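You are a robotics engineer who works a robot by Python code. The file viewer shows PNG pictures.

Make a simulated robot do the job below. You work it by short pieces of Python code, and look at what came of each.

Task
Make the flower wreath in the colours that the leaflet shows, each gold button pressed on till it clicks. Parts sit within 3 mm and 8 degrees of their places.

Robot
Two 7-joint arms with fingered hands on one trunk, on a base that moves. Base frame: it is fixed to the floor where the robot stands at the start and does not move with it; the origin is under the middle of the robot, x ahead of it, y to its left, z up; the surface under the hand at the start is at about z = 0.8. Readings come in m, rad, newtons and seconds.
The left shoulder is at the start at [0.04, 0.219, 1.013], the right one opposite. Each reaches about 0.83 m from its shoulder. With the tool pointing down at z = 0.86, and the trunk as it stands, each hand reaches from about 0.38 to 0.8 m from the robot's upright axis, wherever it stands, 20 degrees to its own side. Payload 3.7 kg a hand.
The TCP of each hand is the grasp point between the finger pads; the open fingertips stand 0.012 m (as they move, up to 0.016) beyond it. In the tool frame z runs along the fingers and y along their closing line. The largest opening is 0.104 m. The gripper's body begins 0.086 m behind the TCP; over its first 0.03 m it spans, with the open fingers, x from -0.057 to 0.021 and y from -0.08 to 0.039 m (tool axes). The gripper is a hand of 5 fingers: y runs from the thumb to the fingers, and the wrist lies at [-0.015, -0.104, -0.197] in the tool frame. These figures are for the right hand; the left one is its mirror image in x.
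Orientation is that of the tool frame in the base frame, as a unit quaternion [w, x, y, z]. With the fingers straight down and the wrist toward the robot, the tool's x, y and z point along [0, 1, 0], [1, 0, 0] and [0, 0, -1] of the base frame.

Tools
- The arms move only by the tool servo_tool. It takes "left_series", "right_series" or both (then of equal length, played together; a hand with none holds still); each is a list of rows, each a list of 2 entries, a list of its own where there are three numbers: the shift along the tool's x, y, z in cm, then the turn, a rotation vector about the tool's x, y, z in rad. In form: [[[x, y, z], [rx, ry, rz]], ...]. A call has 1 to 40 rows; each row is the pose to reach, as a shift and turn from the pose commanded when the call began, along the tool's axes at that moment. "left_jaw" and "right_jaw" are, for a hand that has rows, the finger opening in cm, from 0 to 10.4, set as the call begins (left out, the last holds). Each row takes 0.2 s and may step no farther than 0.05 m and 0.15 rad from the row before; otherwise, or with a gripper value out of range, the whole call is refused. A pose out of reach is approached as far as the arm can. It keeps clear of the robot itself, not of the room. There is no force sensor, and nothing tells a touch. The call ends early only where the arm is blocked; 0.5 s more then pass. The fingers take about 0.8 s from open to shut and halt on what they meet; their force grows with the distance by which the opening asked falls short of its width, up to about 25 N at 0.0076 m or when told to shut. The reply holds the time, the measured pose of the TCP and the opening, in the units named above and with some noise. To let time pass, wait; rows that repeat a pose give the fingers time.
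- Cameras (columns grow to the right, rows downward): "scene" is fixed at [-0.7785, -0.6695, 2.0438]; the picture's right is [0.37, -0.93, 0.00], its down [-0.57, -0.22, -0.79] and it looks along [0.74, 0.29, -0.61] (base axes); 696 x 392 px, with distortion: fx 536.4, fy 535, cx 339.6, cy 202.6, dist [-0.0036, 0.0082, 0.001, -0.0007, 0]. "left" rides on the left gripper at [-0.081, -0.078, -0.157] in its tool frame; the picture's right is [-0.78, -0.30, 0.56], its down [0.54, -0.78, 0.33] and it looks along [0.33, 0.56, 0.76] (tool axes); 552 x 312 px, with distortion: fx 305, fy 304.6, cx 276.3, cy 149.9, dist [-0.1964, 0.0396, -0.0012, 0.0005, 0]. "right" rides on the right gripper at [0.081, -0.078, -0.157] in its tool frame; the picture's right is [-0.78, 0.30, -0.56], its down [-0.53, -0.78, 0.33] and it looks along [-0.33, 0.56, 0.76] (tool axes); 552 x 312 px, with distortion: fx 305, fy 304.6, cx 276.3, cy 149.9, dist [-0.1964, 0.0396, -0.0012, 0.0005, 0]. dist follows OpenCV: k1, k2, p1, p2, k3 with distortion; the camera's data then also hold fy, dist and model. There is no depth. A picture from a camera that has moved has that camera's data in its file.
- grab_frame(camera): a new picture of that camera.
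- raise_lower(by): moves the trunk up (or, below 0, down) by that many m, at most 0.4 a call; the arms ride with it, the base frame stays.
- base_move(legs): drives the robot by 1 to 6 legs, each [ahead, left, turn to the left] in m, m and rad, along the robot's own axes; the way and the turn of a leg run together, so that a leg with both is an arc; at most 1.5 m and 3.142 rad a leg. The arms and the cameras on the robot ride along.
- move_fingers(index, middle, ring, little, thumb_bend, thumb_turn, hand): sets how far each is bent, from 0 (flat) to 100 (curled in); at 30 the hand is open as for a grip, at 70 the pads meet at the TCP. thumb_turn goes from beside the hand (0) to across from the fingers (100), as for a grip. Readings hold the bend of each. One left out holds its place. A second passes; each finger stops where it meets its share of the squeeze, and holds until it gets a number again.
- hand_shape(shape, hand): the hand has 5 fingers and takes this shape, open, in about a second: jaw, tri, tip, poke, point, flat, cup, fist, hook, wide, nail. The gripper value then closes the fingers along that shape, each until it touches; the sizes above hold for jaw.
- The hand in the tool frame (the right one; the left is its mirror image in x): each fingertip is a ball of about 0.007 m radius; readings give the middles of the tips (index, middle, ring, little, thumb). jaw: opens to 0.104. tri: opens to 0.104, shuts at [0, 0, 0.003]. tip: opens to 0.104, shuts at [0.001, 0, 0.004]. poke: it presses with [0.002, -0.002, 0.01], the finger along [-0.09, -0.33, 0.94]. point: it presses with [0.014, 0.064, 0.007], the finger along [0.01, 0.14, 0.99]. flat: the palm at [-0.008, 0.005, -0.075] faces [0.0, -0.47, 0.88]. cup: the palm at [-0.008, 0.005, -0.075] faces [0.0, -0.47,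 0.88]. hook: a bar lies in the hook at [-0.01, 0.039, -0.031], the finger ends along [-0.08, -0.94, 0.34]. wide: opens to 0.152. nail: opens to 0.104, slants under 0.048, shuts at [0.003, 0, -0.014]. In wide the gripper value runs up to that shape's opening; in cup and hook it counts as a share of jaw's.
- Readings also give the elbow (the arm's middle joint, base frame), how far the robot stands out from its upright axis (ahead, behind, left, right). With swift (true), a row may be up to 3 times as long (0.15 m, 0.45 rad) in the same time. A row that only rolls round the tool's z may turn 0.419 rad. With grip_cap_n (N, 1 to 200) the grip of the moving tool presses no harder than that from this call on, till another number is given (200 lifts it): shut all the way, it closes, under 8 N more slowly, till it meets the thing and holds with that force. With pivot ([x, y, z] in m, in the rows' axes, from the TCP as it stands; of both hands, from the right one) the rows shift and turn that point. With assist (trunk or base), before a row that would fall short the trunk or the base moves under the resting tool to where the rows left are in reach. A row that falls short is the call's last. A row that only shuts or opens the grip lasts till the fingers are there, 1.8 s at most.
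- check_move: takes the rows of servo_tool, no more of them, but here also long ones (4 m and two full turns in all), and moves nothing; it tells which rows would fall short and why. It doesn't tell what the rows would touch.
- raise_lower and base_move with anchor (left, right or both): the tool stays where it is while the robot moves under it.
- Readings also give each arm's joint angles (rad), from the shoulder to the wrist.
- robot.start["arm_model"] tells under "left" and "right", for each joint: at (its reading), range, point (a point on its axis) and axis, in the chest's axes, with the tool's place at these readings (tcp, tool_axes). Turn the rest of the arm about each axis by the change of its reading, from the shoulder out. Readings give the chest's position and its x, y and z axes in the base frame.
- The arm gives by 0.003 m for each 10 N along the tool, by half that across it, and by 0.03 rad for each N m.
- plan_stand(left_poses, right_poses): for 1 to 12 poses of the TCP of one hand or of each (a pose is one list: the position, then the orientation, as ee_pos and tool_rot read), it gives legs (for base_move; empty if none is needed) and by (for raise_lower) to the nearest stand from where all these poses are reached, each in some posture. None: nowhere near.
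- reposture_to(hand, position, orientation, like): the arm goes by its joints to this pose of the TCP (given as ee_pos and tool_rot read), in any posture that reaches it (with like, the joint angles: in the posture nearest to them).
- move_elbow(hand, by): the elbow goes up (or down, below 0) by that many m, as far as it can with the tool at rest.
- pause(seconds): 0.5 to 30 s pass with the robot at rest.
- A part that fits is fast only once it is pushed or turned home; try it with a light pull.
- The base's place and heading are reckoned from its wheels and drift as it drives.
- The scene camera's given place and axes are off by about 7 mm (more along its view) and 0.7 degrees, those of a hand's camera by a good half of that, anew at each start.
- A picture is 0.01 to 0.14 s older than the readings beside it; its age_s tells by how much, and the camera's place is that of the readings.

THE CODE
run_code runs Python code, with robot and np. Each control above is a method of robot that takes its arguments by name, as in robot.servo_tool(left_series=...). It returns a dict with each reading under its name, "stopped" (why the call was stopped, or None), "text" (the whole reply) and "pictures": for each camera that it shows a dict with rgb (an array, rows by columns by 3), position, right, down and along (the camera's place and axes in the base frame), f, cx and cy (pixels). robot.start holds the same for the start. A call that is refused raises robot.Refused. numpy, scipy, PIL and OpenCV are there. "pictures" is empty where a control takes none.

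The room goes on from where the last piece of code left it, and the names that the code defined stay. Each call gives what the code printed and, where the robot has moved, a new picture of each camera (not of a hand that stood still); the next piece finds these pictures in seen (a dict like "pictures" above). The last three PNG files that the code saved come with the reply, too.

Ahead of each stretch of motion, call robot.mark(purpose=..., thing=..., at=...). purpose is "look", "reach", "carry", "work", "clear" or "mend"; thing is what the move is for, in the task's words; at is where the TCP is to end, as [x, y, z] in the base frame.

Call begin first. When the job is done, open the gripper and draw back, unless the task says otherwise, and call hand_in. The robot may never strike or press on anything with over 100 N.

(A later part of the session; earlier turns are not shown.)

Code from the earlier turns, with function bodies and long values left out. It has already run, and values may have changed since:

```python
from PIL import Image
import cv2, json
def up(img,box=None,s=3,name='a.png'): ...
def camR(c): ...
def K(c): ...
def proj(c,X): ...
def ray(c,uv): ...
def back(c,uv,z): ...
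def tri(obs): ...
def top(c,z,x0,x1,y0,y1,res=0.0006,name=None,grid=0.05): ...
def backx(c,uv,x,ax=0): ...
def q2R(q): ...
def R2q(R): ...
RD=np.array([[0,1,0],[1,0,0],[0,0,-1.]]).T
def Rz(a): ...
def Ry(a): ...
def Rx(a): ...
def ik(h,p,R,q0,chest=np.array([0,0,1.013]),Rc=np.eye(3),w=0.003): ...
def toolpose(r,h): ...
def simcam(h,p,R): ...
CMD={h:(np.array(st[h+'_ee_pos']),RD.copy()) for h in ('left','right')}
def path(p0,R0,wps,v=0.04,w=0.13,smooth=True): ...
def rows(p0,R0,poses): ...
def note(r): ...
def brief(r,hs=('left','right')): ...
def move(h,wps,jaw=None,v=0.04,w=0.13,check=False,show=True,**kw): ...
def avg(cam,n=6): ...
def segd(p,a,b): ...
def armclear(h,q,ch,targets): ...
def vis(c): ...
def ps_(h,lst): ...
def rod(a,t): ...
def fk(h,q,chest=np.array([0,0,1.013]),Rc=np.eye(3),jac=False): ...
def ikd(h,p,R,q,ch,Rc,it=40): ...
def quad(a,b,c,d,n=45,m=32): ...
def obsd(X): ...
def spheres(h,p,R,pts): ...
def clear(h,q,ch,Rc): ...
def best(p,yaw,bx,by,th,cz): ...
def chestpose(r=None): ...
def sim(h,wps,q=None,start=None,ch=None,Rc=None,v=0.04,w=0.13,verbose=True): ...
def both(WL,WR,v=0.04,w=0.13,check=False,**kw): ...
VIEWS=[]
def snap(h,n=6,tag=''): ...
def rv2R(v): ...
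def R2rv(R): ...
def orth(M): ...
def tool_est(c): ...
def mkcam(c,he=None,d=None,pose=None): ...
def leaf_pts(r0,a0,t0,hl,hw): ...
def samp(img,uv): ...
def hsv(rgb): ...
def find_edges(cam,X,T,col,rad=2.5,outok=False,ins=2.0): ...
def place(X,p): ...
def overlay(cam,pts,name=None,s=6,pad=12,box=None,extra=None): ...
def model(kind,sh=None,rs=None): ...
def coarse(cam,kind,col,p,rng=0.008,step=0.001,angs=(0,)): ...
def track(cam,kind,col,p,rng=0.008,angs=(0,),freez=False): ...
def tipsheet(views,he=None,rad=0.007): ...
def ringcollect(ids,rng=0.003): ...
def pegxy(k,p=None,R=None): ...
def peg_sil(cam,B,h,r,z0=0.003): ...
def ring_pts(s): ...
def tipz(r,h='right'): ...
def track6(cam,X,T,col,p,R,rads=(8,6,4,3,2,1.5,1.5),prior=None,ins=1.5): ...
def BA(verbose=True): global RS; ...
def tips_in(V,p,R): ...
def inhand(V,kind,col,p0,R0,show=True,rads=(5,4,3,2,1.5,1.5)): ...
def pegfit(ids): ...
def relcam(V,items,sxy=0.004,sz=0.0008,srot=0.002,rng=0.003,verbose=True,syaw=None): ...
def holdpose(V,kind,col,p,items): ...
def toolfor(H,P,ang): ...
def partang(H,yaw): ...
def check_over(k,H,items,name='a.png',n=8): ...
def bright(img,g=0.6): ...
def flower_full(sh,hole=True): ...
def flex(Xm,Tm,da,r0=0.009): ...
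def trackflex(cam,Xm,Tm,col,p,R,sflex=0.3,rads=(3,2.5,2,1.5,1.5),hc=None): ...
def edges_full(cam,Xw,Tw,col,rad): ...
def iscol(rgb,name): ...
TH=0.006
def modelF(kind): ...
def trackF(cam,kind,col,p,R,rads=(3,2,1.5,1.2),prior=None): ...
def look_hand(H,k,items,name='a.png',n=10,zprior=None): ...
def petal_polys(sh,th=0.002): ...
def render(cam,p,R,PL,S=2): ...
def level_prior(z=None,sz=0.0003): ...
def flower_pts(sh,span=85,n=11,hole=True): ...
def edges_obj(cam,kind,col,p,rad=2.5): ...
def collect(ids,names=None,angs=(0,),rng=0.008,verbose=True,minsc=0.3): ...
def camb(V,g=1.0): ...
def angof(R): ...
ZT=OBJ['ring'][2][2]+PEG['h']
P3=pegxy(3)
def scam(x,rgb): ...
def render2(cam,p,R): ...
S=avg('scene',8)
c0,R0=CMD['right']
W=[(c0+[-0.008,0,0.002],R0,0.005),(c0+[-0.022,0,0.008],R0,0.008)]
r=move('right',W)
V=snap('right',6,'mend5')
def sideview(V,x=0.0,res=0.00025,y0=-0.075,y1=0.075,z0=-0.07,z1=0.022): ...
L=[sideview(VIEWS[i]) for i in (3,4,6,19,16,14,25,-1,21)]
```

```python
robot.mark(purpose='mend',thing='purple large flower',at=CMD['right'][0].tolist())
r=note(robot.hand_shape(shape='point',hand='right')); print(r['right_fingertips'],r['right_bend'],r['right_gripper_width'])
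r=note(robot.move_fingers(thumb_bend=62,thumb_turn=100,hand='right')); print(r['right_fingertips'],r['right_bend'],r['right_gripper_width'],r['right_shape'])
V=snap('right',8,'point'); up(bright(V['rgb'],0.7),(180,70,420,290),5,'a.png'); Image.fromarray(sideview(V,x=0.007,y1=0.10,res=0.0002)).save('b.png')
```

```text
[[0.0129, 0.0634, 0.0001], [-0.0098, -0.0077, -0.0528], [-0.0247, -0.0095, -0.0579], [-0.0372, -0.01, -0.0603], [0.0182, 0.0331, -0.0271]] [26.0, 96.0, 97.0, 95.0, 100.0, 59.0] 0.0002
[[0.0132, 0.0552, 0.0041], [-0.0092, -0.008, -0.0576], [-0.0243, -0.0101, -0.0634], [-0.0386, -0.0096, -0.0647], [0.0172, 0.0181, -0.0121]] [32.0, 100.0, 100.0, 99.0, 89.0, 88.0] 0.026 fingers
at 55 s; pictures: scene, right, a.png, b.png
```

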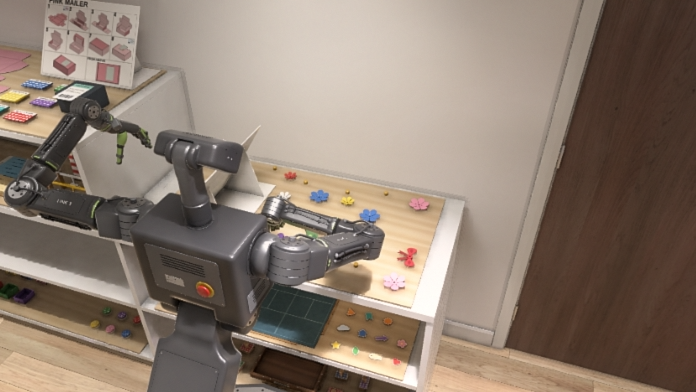

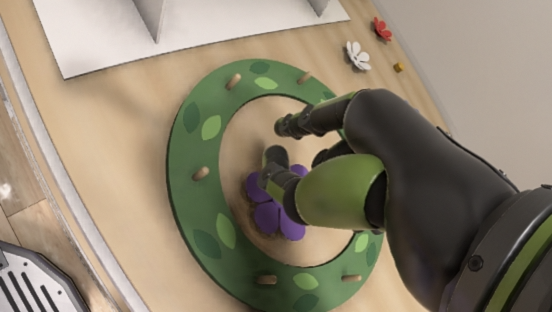

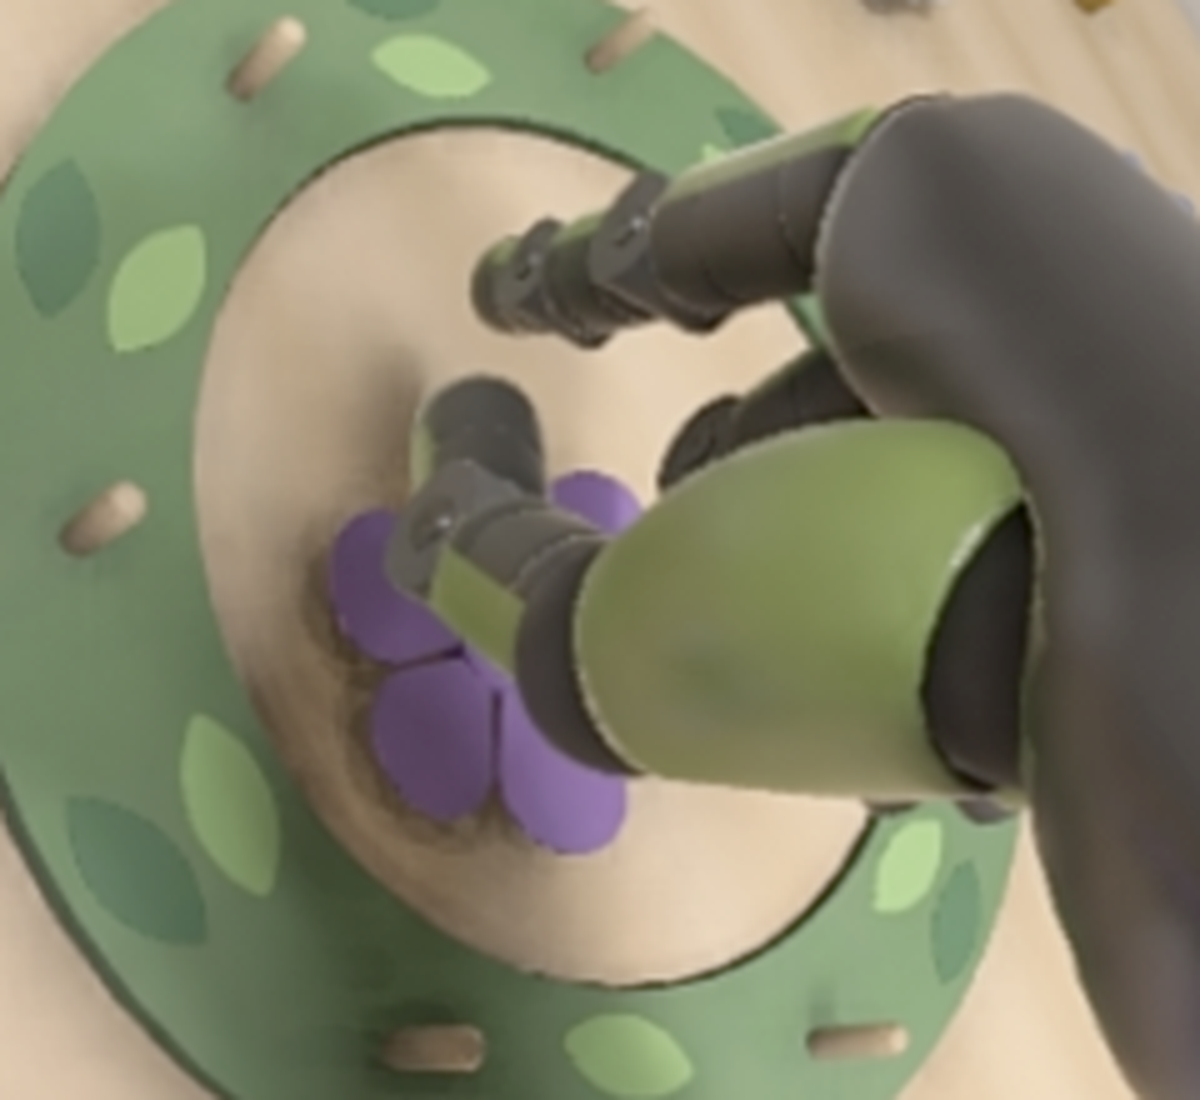

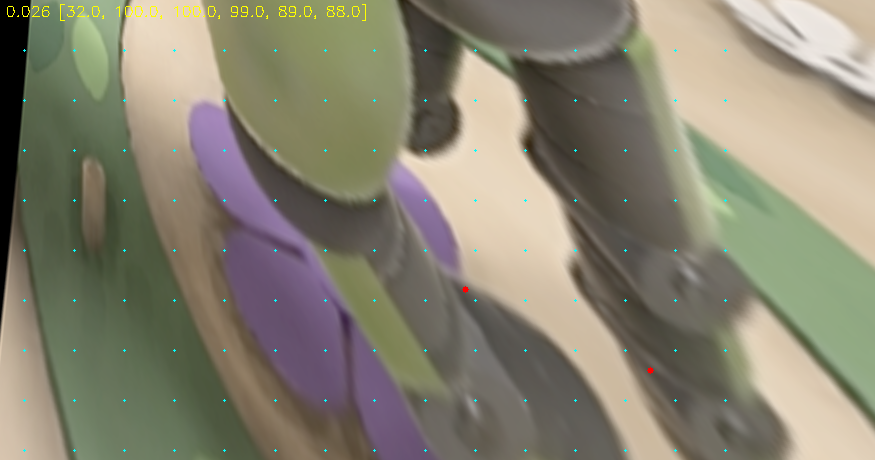

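```python
r=note(robot.pause(seconds=0.5)); print(r['text'])
```

```text
time_s: 55.6
left_ee_pos: [0.3592, 0.4886, 1.1201]
left_tool_rot: [0.002, 0.777, 0.629, -0.001]
left_gripper_width: 0.1037
left_shape: jaw
left_bend: [30.0, 30.0, 30.0, 30.0, 30.0, 97.0]
left_fingertips: [[-0.0057, 0.0578, 0.0034], [0.0112, 0.0594, 0.0045], [0.0286, 0.06, 0.0001], [0.0431, 0.0571, -0.0187], [0.0001, -0.0595, 0.0018]]
left_joint angles: [1.398, 1.758, -0.906, 1.817, 1.799, -1.393, -0.089]
left_elbow: [-0.0038, 0.5342, 1.1848]
right_ee_pos: [0.4028, 0.0417, 0.8676]
right_tool_rot: [0.003, 0.477, 0.879, 0.002]
right_gripper_width: 0.0311
right_shape: fingers
right_bend: [32.0, 100.0, 100.0, 99.0, 86.0, 89.0]
right_fingertips: [[0.0131, 0.059, 0.0012], [-0.0092, -0.008, -0.0576], [-0.0243, -0.0101, -0.0634], [-0.0386, -0.0096, -0.0647], [0.0156, 0.0136, -0.0101]]
right_joint angles: [1.127, 0.393, -1.468, 2.047, 0.607, -1.354, 1.061]
right_elbow: [0.3126, -0.3226, 1.0385]
trunk travel left (down, up): [-0.4, 0.071]
robot x, y, heading: [-0.0015, 0.001, 0.003]
stands out: [0.456, 0.343, 0.594, 0.379]
chest position: [0.0014, 0.0036, 1.1634]
chest axes: [[1.0, 0.0, -0.001], [0.0, 1.0, -0.002], [0.001, 0.002, 1.0]]
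at 56 s; pictures: scene, right
```

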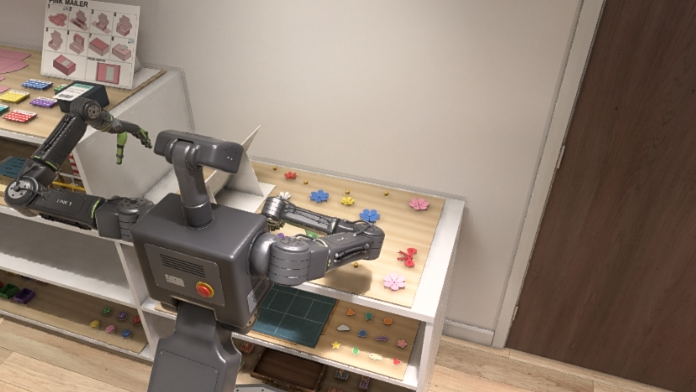

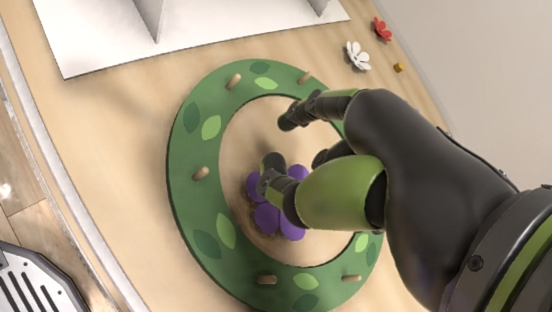

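```python
V=snap('right',6,'purple3'); relcam(V,['ring']); cam=camb(V)
t=track(cam,'L','purple',np.r_[0.43,0.035,0.8213,0],0.014,angs=range(-30,30,5)); p=t['p']; print(p,np.degrees(p[3]),t['rms'],t['ok'].sum())
yaw=(np.degrees(p[3])+30-32+30)%60-30+32; Rg=Rz(yaw)@RD
tg=np.r_[p[:2],0.862]-Rg@np.array([0.003,0.022,0])
robot.mark(purpose='mend',thing='purple large flower',at=tg.tolist())
r=move('right',[(tg,Rg)],grip_cap_n=20); print(r['right_shape'],r['right_fingertips'],r['right_bend'])
r=note(robot.move_fingers(index=29,thumb_bend=59,thumb_turn=100,hand='right')); print(r['right_fingertips'],r['right_bend'],r['right_gripper_width'],r['right_shape'])
V=snap('right',8,'offpinch'); up(bright(V['rgb'],0.7),(180,70,420,290),5,'a.png'); Image.fromarray(sideview(V,x=0.007,y1=0.10,res=0.0002)).save('b.png')
```

```text
landmarks [('ring', 136)] rms 0.21 d [-0.4 -0.4 -0.   0.4  0.4 -0.3]
[0.43962023 0.03432405 0.8213001  0.25413151] 14.560662963123894 0.29098971496426074 48
t 56.5 stopped None base [-0.0015, 0.001, 0.003] chest [0.0011, 0.0024, 1.164]
  right [0.4277 0.0156 0.864 ] err mm [ 1.6 -1.1  2. ] rot err [-0.006  0.    -0.004] w 0.0577 elbow [0.3041, -0.3555, 1.0507] q [1.166, 0.508, -1.461, 1.976, 0.787, -1.129, 0.747]
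fingers [[0.0131, 0.059, 0.0012], [-0.0092, -0.008, -0.0576], [-0.0243, -0.0101, -0.0634], [-0.0386, -0.0096, -0.0647], [0.0009, -0.013, 0.0004]] [32.0, 100.0, 100.0, 99.0, 48.0, 100.0]
[[0.0061, 0.0551, 0.0037], [-0.0092, -0.008, -0.0576], [-0.0243, -0.0101, -0.0634], [-0.0386, -0.0096, -0.0647], [-0.0002, -0.0221, 0.0031]] [33.0, 100.0, 100.0, 99.0, 50.0, 100.0] 0.0627 fingers
at 57 s; pictures: scene, right, a.png, b.png
```

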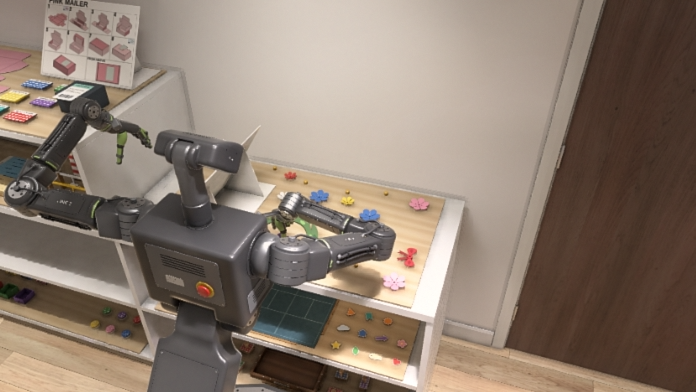

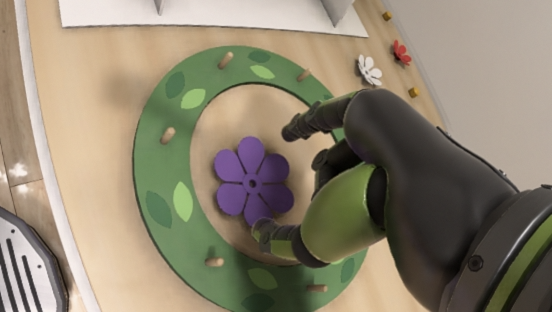

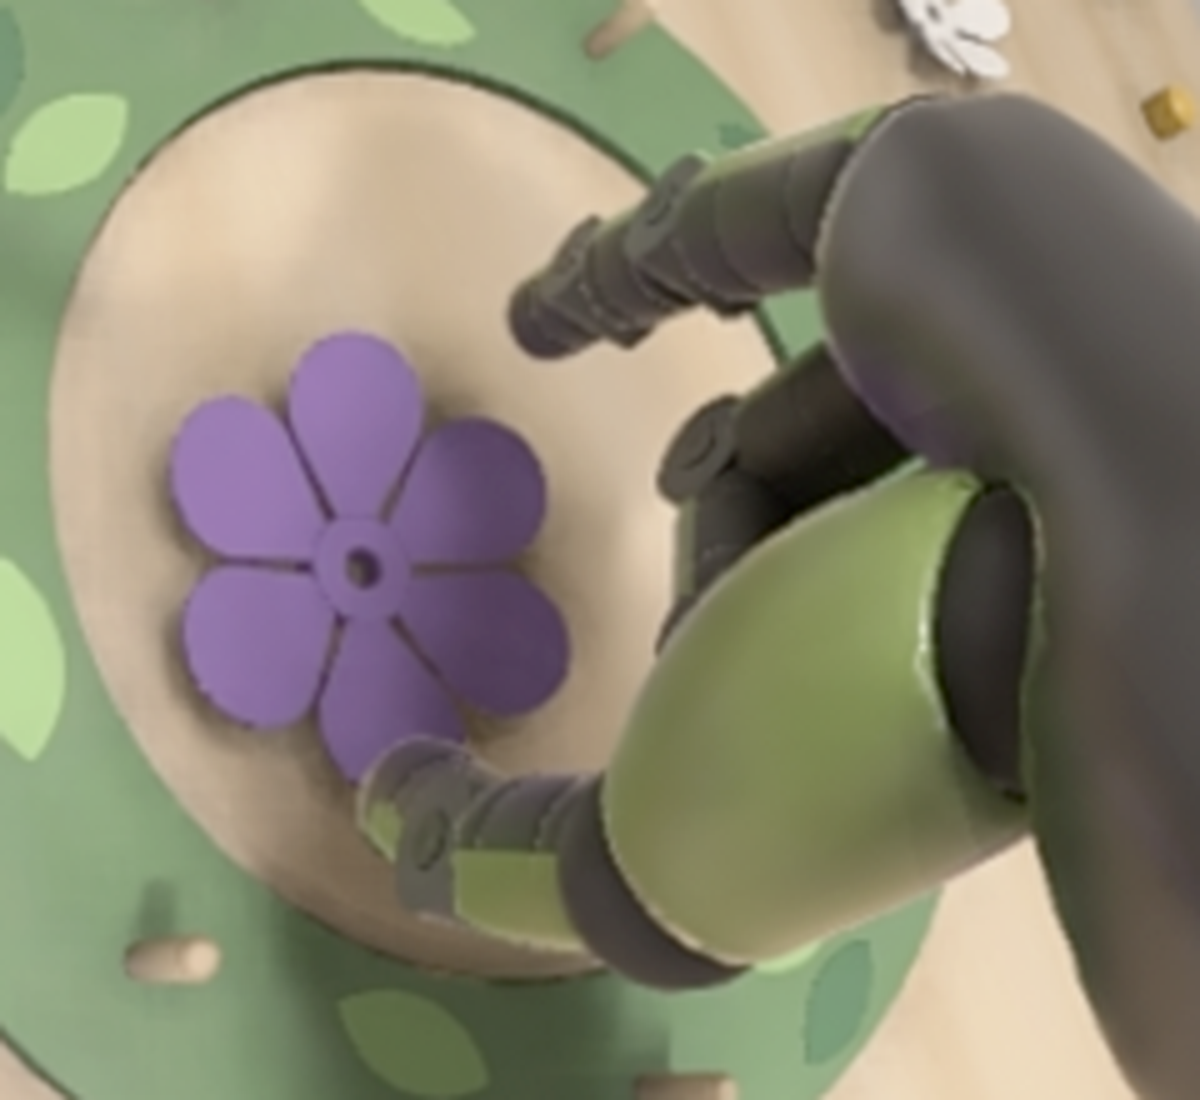

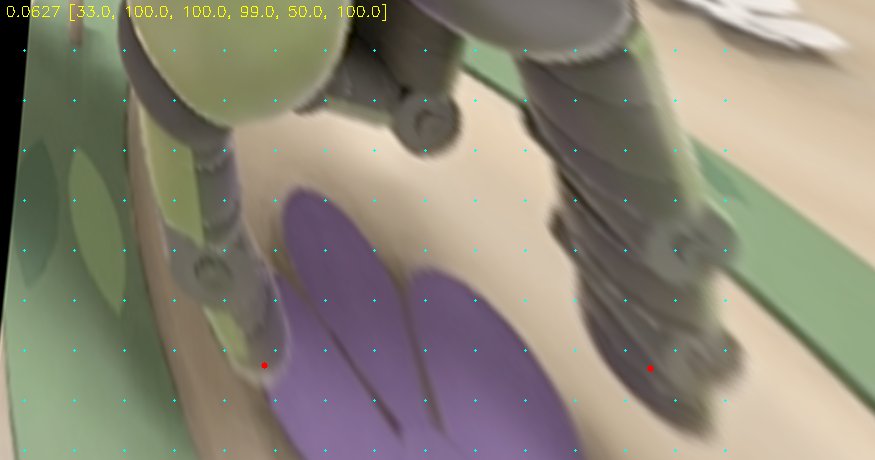

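```python
r=note(robot.move_fingers(index=41,thumb_bend=48,hand='right')); print(r['right_fingertips'],r['right_bend'],r['right_gripper_width'],r['right_shape'])
V=snap('right',8,'offpinch'); up(bright(V['rgb'],0.7),(180,70,420,290),5,'a.png'); Image.fromarray(sideview(V,x=0.0115,y1=0.10,res=0.0002)).save('b.png')
```

```text
[[0.0058, 0.0477, 0.0038], [-0.0092, -0.008, -0.0576], [-0.0243, -0.0101, -0.0634], [-0.0386, -0.0096, -0.0647], [0.0002, -0.036, 0.0028]] [39.0, 100.0, 100.0, 99.0, 47.0, 100.0] 0.0682 fingers
at 59 s; pictures: scene, right, a.png, b.png
```

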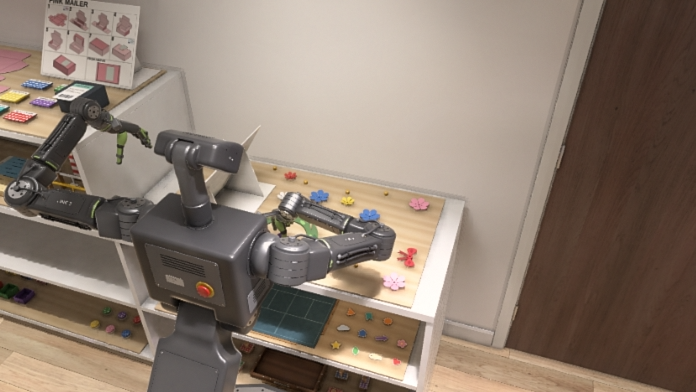

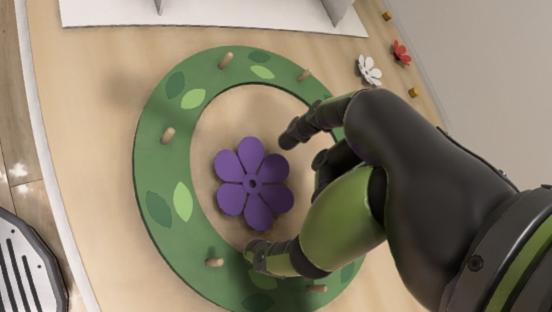

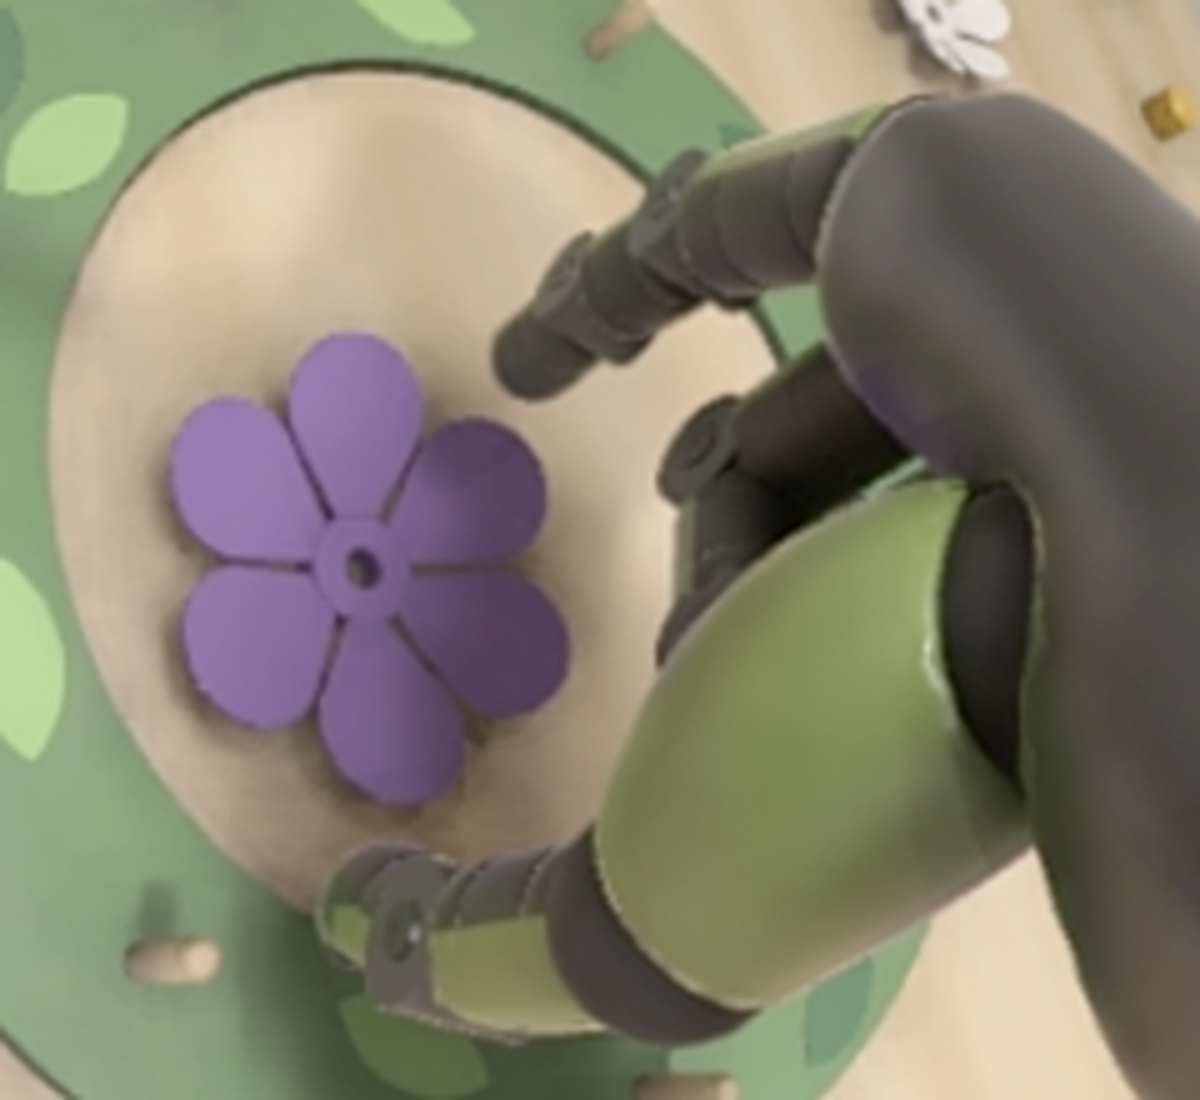

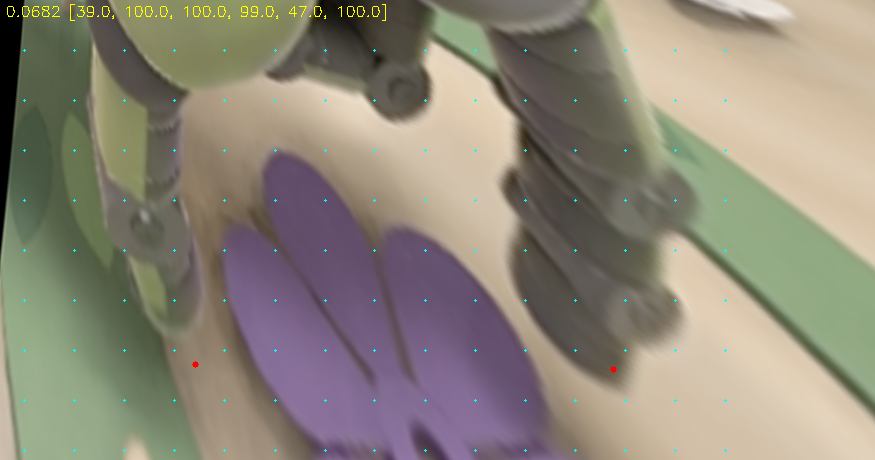

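```python
r=note(robot.move_fingers(index=32,thumb_bend=54,hand='right')); print(r['right_fingertips'],r['right_bend'],r['right_gripper_width'])
V=snap('right',8,'offpinch'); Image.fromarray(sideview(V,x=0.0115,y1=0.10,res=0.0002)).save('b.png')
relcam(V,['ring']); cam=camb(V)
q=trackF(cam,'L','purple',np.r_[p[:2],0.8213],Rz(np.degrees(p[3])),prior=level_prior(0.8213)); p=np.r_[q['p'],np.radians(angof(q['R']))]; print(p,angof(q['R']))
ti,tt=np.array(r['right_fingertips'])[[0,4]]
def grasp_pose(p,notch,ti,tt,ri,gap,zi,pitch=0,span=0.071):
    """index ball centre at distance ri+gap from the hub along the notch line, zi over the hub top"""
    off=np.degrees(np.arctan2(ti[0]-tt[0],span)); R=Rz(notch-off)@Ry(pitch)@RD; u=Rz(notch)[:,0]
    return p[:3]+u*(ri+gap)+[0,0,zi]-R@ti,R
notch=np.degrees(p[3])+30
tg,Rg=grasp_pose(p,notch,ti,tt,0.0353,0.003,0.0018,0.5); print(tg,notch)
robot.mark(purpose='mend',thing='purple large flower',at=tg.tolist())
r=move('right',[(tg+[0,0,0.016],Rg,0.02),(tg,Rg,0.008)],grip_cap_n=3)
V=snap('right',8,'at purple3'); relcam(V,['ring']); cam=camb(V)
q=trackF(cam,'L','purple',p[:3],Rz(np.degrees(p[3])),prior=level_prior(p[2])); print(q['p'].round(4),angof(q['R']),q['rms'],cam['tool'][0].round(4),tips_in(V,q['p'],q['R']))
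up(bright(V['rgb'],0.7),(180,70,420,290),5,'a.png')
```

```text
[[0.0059, 0.0523, 0.0047], [-0.0092, -0.008, -0.0576], [-0.0243, -0.0101, -0.0634], [-0.0386, -0.0096, -0.0647], [-0.0008, -0.0293, 0.0034]] [34.0, 100.0, 100.0, 99.0, 50.0, 100.0] 0.0661
  landmarks [('ring', 125)] rms 0.23 d [-0.5 -0.2  0.4 -0.7 -0.  -0.1]
[0.43981187 0.03418124 0.82131593 0.25038333] 14.34590817691244
[0.43027377 0.02350989 0.82827215] 44.34590817691244
t 61.1 stopped None base [-0.0015, 0.001, 0.003] chest [0.001, 0.0027, 1.164]
  right [0.4301 0.0223 0.8286] err mm [-0.2 -1.2  0.3] rot err [-0.004  0.002  0.004] w 0.0676 elbow [0.2973, -0.3417, 1.0297] q [1.091, 0.463, -1.484, 1.916, 0.661, -1.138, 0.846]
  landmarks [('ring', 137)] rms 0.24 d [-0.1 -0.6  0.1 -0.4 -0.5  0.8]
[0.4398 0.0343 0.8213] 14.454387716245778 0.32017318406993595 [0.4306 0.0224 0.8286] [(0.0404, 28.9, 0.0027), (0.0438, 29.7, 0.0041)]
at 61 s; pictures: scene, right, b.png, a.png
```

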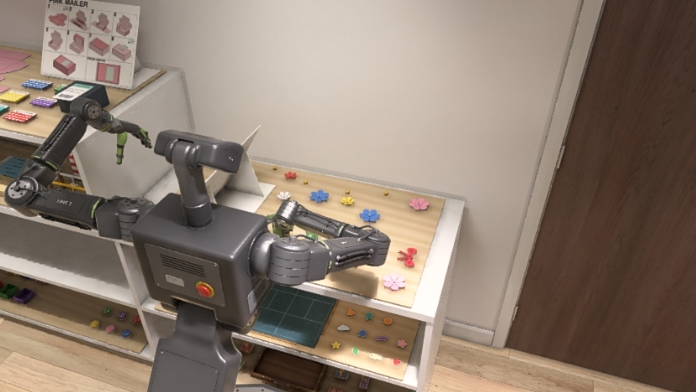

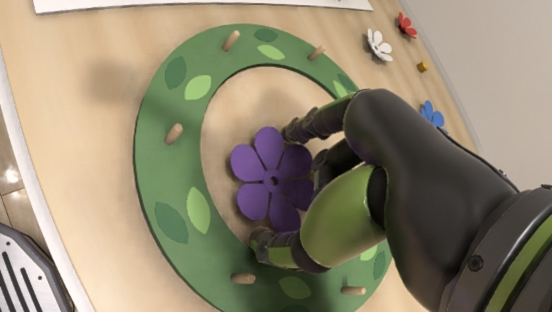

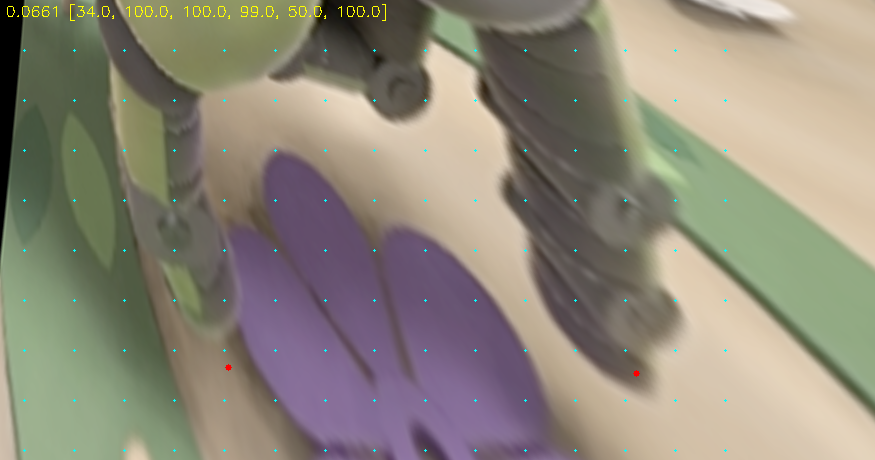

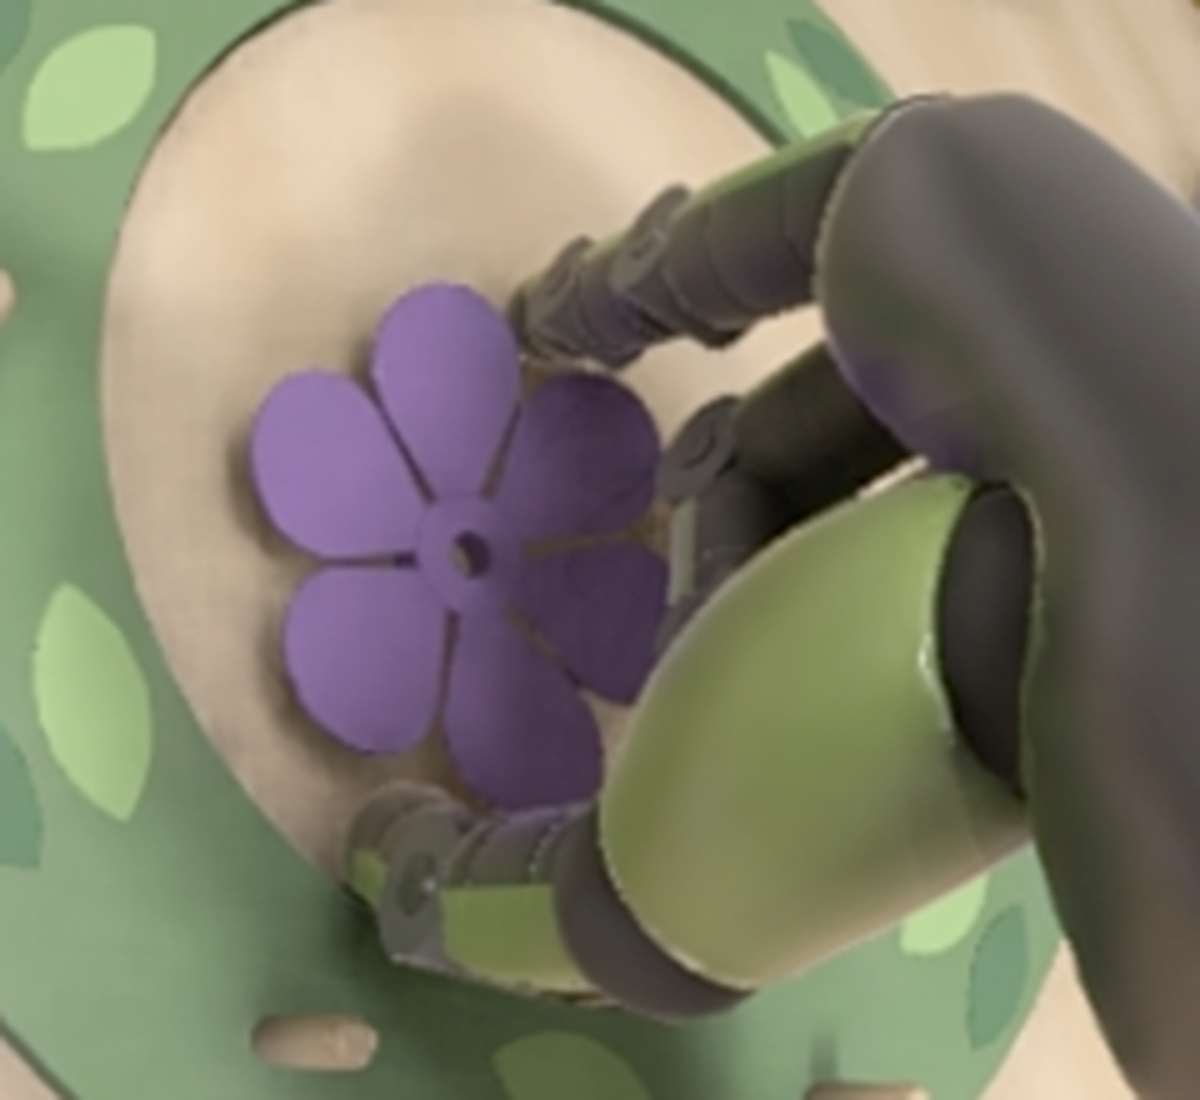

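```python
r=note(robot.move_fingers(thumb_bend=66.5,hand='right')); print(r['time_s'],r['right_fingertips'],r['right_bend'],r['right_gripper_width'])
Vg=snap('right',8,'grip purple3'); (pt,Rt),_=relcam(Vg,['ring']); cam=camb(Vg)
t=track(cam,'L','purple',p,0.008,angs=(-4,0,4))
q=trackF(cam,'L','purple',t['p'][:3],Rz(np.degrees(t['p'][3])),prior=level_prior(0.8213)); print(q['p'].round(4),angof(q['R']),q['rms'],pt.round(4),tips_in(Vg,q['p'],q['R']))
q2=trackF(cam,'L','purple',q['p'],q['R']); print(q2['p'].round(4),q2['R'][:,2].round(3),q2['rms'])
overlay(camb(Vg,0.7),modelF('L')[0]@q['R'].T+q['p'],'a.png',7,pad=25)
```

```text
62.4 [[0.006, 0.0563, 0.0033], [-0.0092, -0.008, -0.0576], [-0.0243, -0.0101, -0.0634], [-0.0386, -0.0096, -0.0647], [-0.0003, -0.0163, 0.002]] [32.0, 100.0, 100.0, 99.0, 53.0, 100.0] 0.0576
  landmarks [('ring', 136)] rms 0.21 d [-0.1 -0.3  0.2 -0.5 -0.6  0.8]
[0.4446 0.038  0.8212] 13.959351108526961 0.37534695973064636 [0.4306 0.0228 0.8287] [(0.0362, 30.3, 0.0034), (0.0366, 29.9, 0.0054)]
[0.4442 0.0379 0.8216] [0.011 0.017 1.   ] 0.36558765945017935
at 62 s; pictures: scene, right, a.png
```

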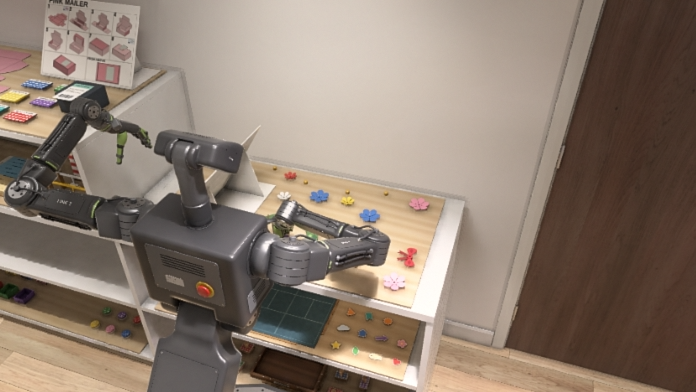

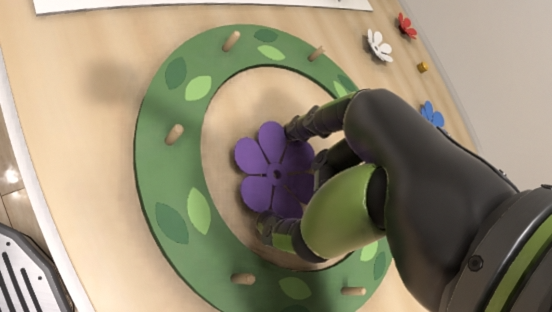

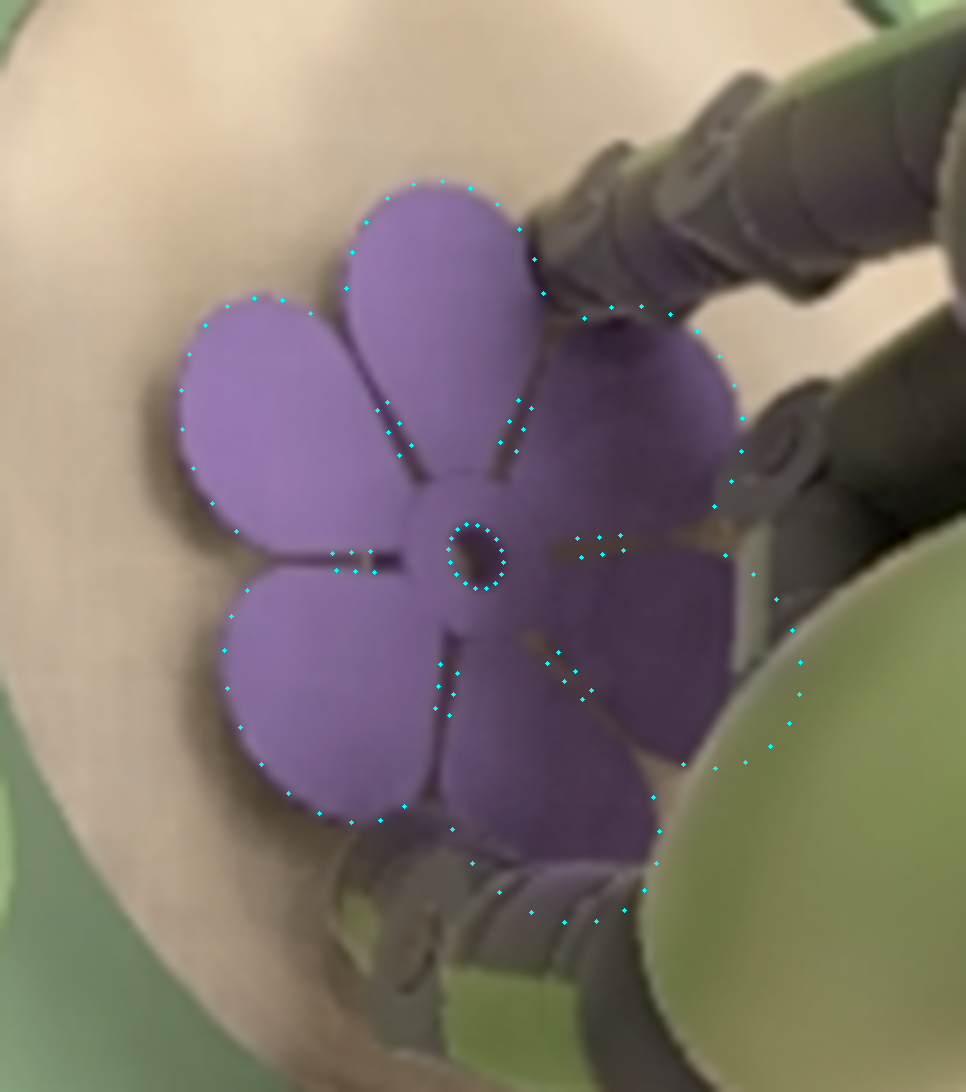

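```python
HOLD=dict(pt=Rt.T@(q['p']-pt),Rt=Rt.T@q['R'],kind='L',col='purple'); print(HOLD['pt'])
c0,R0=CMD['right']
robot.mark(purpose='carry',thing='purple large flower',at=[P3[0],P3[1],0.83])
r=move('right',[(c0+[0,0,0.012],R0,0.006),(c0+[0,0,0.034],R0,0.012)]); print(r['right_fingertips'])
V,t=look_hand(HOLD,3,['ring'])
print(t['pt'])
```

```text
[0.00295428 0.0205174  0.00720318]
t 63.6 stopped None base [-0.0015, 0.001, 0.003] chest [0.0013, 0.0026, 1.1621]
  right [0.4299 0.0219 0.8638] err mm [-0.4 -1.6  1.5] rot err [-0.004  0.002  0.004] w 0.0568 elbow [0.3102, -0.3458, 1.0489] q [1.162, 0.468, -1.456, 1.965, 0.738, -1.197, 0.855]
[[0.0054, 0.0571, 0.0028], [-0.0092, -0.008, -0.0576], [-0.0243, -0.0101, -0.0634], [-0.0386, -0.0096, -0.0647], [0.0019, -0.0153, 0.0024]]
  landmarks [('ring', 137)] rms 0.22 d [-0.5  0.4  0.1 -0.7 -0.5  1.1]
  hub-peg [ 62.8  -42.94  38.51] bottom [ 62.69 -42.99  32.51] rigid [ 62.24 -44.36  38.22] axis [0.018 0.009 1.   ] rms 0.35 90 tips [(0.0354, 27.9, 0.0043), (0.0371, 29.8, 0.0041)]
[0.00369757 0.0218467  0.0068971 ]
at 64 s; pictures: scene, right, a.png
```

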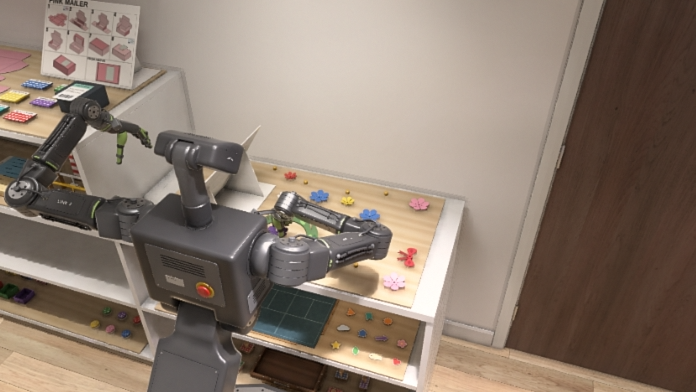

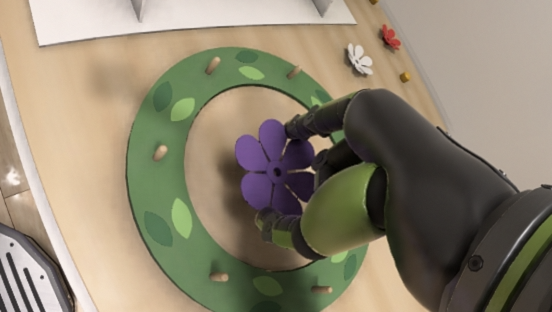

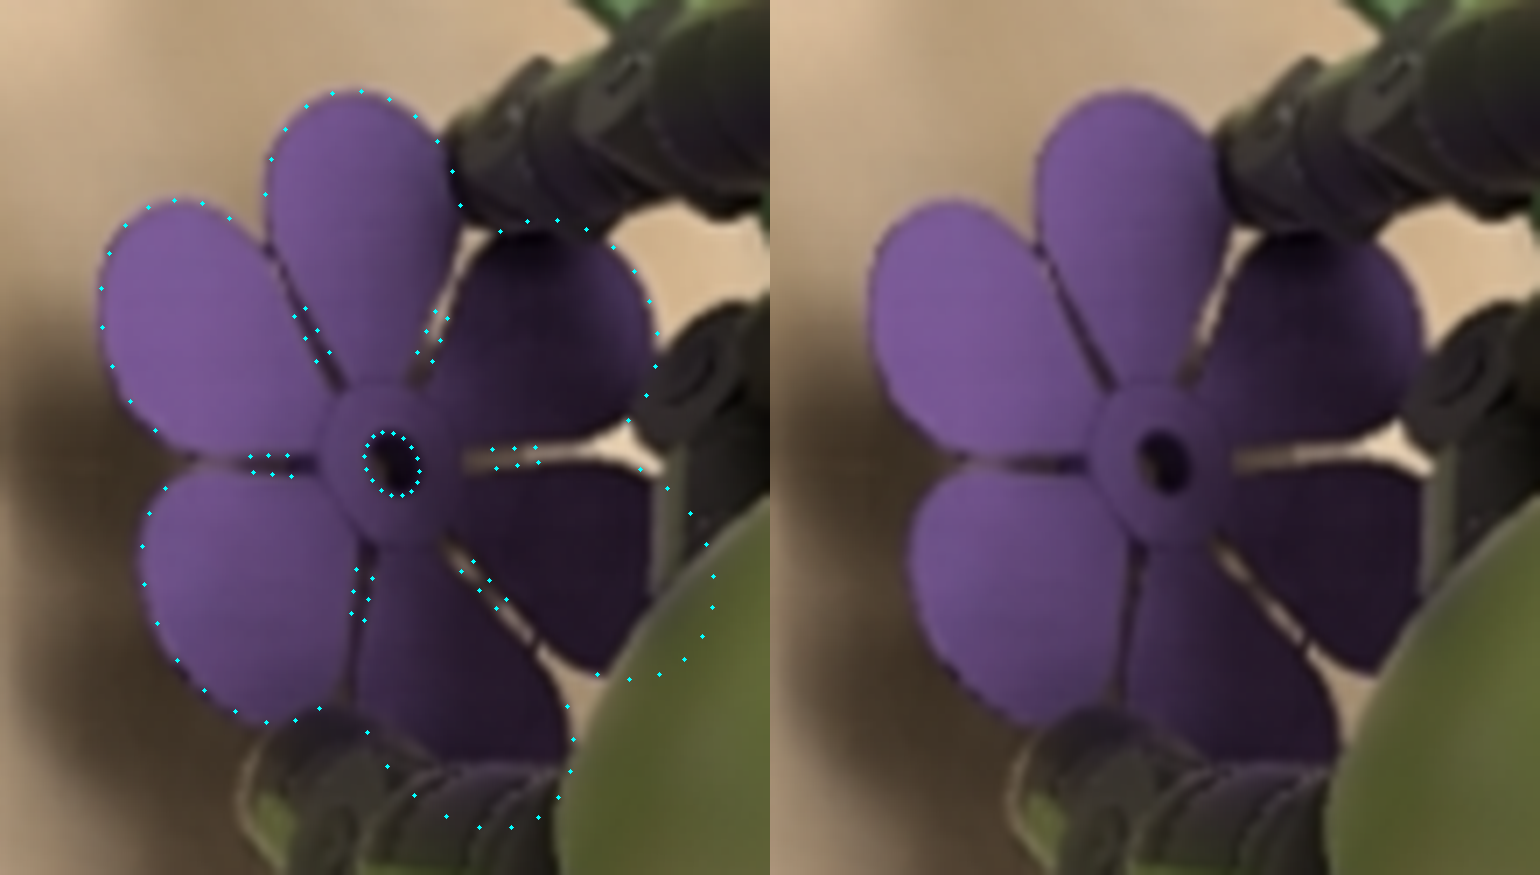

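```python
q=trackF(camb(V),'L','purple',t['p'],t['R'],prior=lambda p,R:np.r_[(p[2]-(t['tool'][0][2]-0.0071))/0.0003,(R[:2,2])/0.03])
pt,Rt=t['tool']; HOLD=dict(pt=Rt.T@(q['p']-pt),Rt=Rt.T@q['R'],kind='L',col='purple'); print(HOLD['pt'],q['R'][:,2])
ang=partang(HOLD,27); ph,Rh=toolfor(HOLD,[P3[0],P3[1],ZT+TH+0.004],ang)
W=[(ph+[0,0,0.010],Rh,0.025),(ph,Rh,0.005)]
r=move('right',W); print(r['right_fingertips'])
V,t=look_hand(HOLD,3,['ring'],zprior=0.0003)
```

```text
[0.0037191  0.02181701 0.00686642] [0.01824637 0.00666369 0.99981131]
t 65.1 stopped None base [-0.0015, 0.001, 0.003] chest [0.0012, 0.0028, 1.1626]
  right [0.364  0.0679 0.8543] err mm [-0.3 -0.7 -0.8] rot err [-0.007  0.     0.005] w 0.0568 elbow [0.3147, -0.2833, 1.0207] q [1.079, 0.269, -1.524, 2.079, 0.49, -1.518, 1.23]
[[0.0054, 0.0571, 0.0028], [-0.0092, -0.008, -0.0576], [-0.0243, -0.0101, -0.0634], [-0.0386, -0.0096, -0.0647], [0.0019, -0.0153, 0.0024]]
  landmarks [('ring', 82)] rms 0.21 d [-0.6 -0.8 -0.5 -0.8  0.9  0.7]
  hub-peg [-0.77 -0.48 30.17] bottom [-0.75 -0.52 24.17] rigid [-0.6  -0.49 30.2 ] axis [-0.003  0.007  1.   ] rms 0.35 92 tips [(0.0364, 29.5, 0.0048), (0.0361, 28.6, 0.0048)]
at 65 s; pictures: scene, right, a.png
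```

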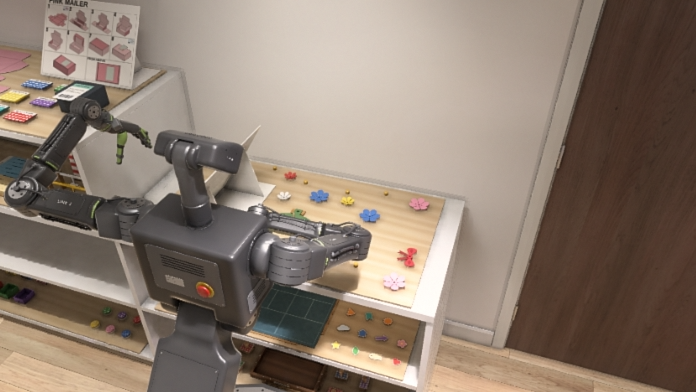

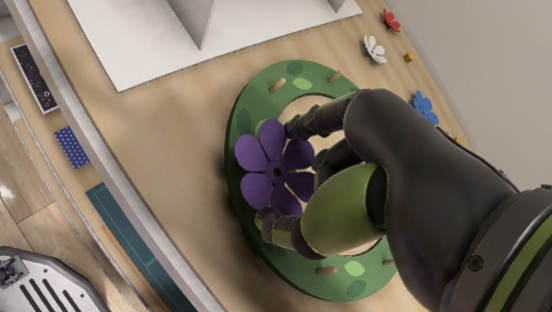

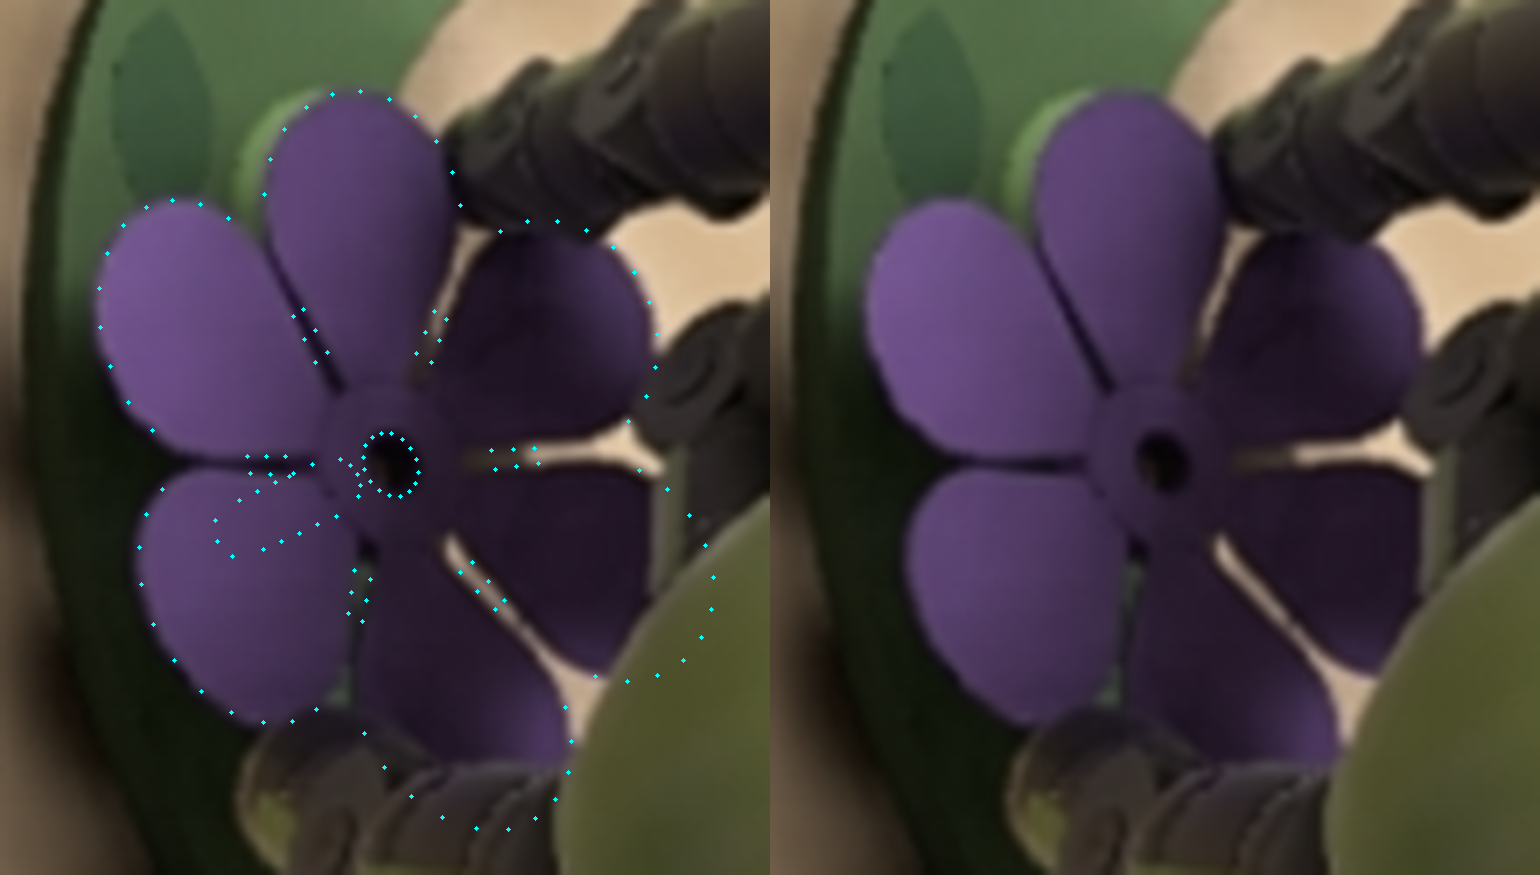

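```python
c0,R0=CMD['right']; e=t['p']-P3
r=move('right',[(c0+[-e[0],-e[1],-0.0027],R0)])
V,t=look_hand(HOLD,3,['ring'],zprior=0.0003,name=None)
def holezoom(V,t,name='a.png',g=0.45,w=22):
    cam=camb(V); u=proj(cam,t['p']).round().astype(int); im=bright(V['rgb'],g)[u[1]-w:u[1]+w,u[0]-w:u[0]+w]
    im=np.array(Image.fromarray(im).resize((w*2*16,w*2*16),Image.BICUBIC))
    if name: Image.fromarray(im).save(name)
    return im
Z=[holezoom(VIEWS[-2],t,None),holezoom(V,t,None)]; Image.fromarray(np.hstack(Z)).save('a.png')
```

```text
t 65.7 stopped None base [-0.0015, 0.001, 0.003] chest [0.0012, 0.0029, 1.1626]
  right [0.366  0.0679 0.8513] err mm [ 1.  -1.1 -1.1] rot err [-0.007  0.     0.005] w 0.0568 elbow [0.3135, -0.2862, 1.0184] q [1.075, 0.271, -1.525, 2.075, 0.487, -1.51, 1.227]
  landmarks [('ring', 83)] rms 0.23 d [-0.5 -0.4  0.2 -0.7  0.3  0.7]
  hub-peg [ 0.32 -0.72 27.57] bottom [ 0.35 -0.78 21.57] rigid [ 0.45 -0.69 27.58] axis [-0.005  0.01   1.   ] rms 0.34 92 tips [(0.0361, 29.1, 0.0041), (0.0364, 29.1, 0.0041)]
at 66 s; pictures: scene, a.png
```

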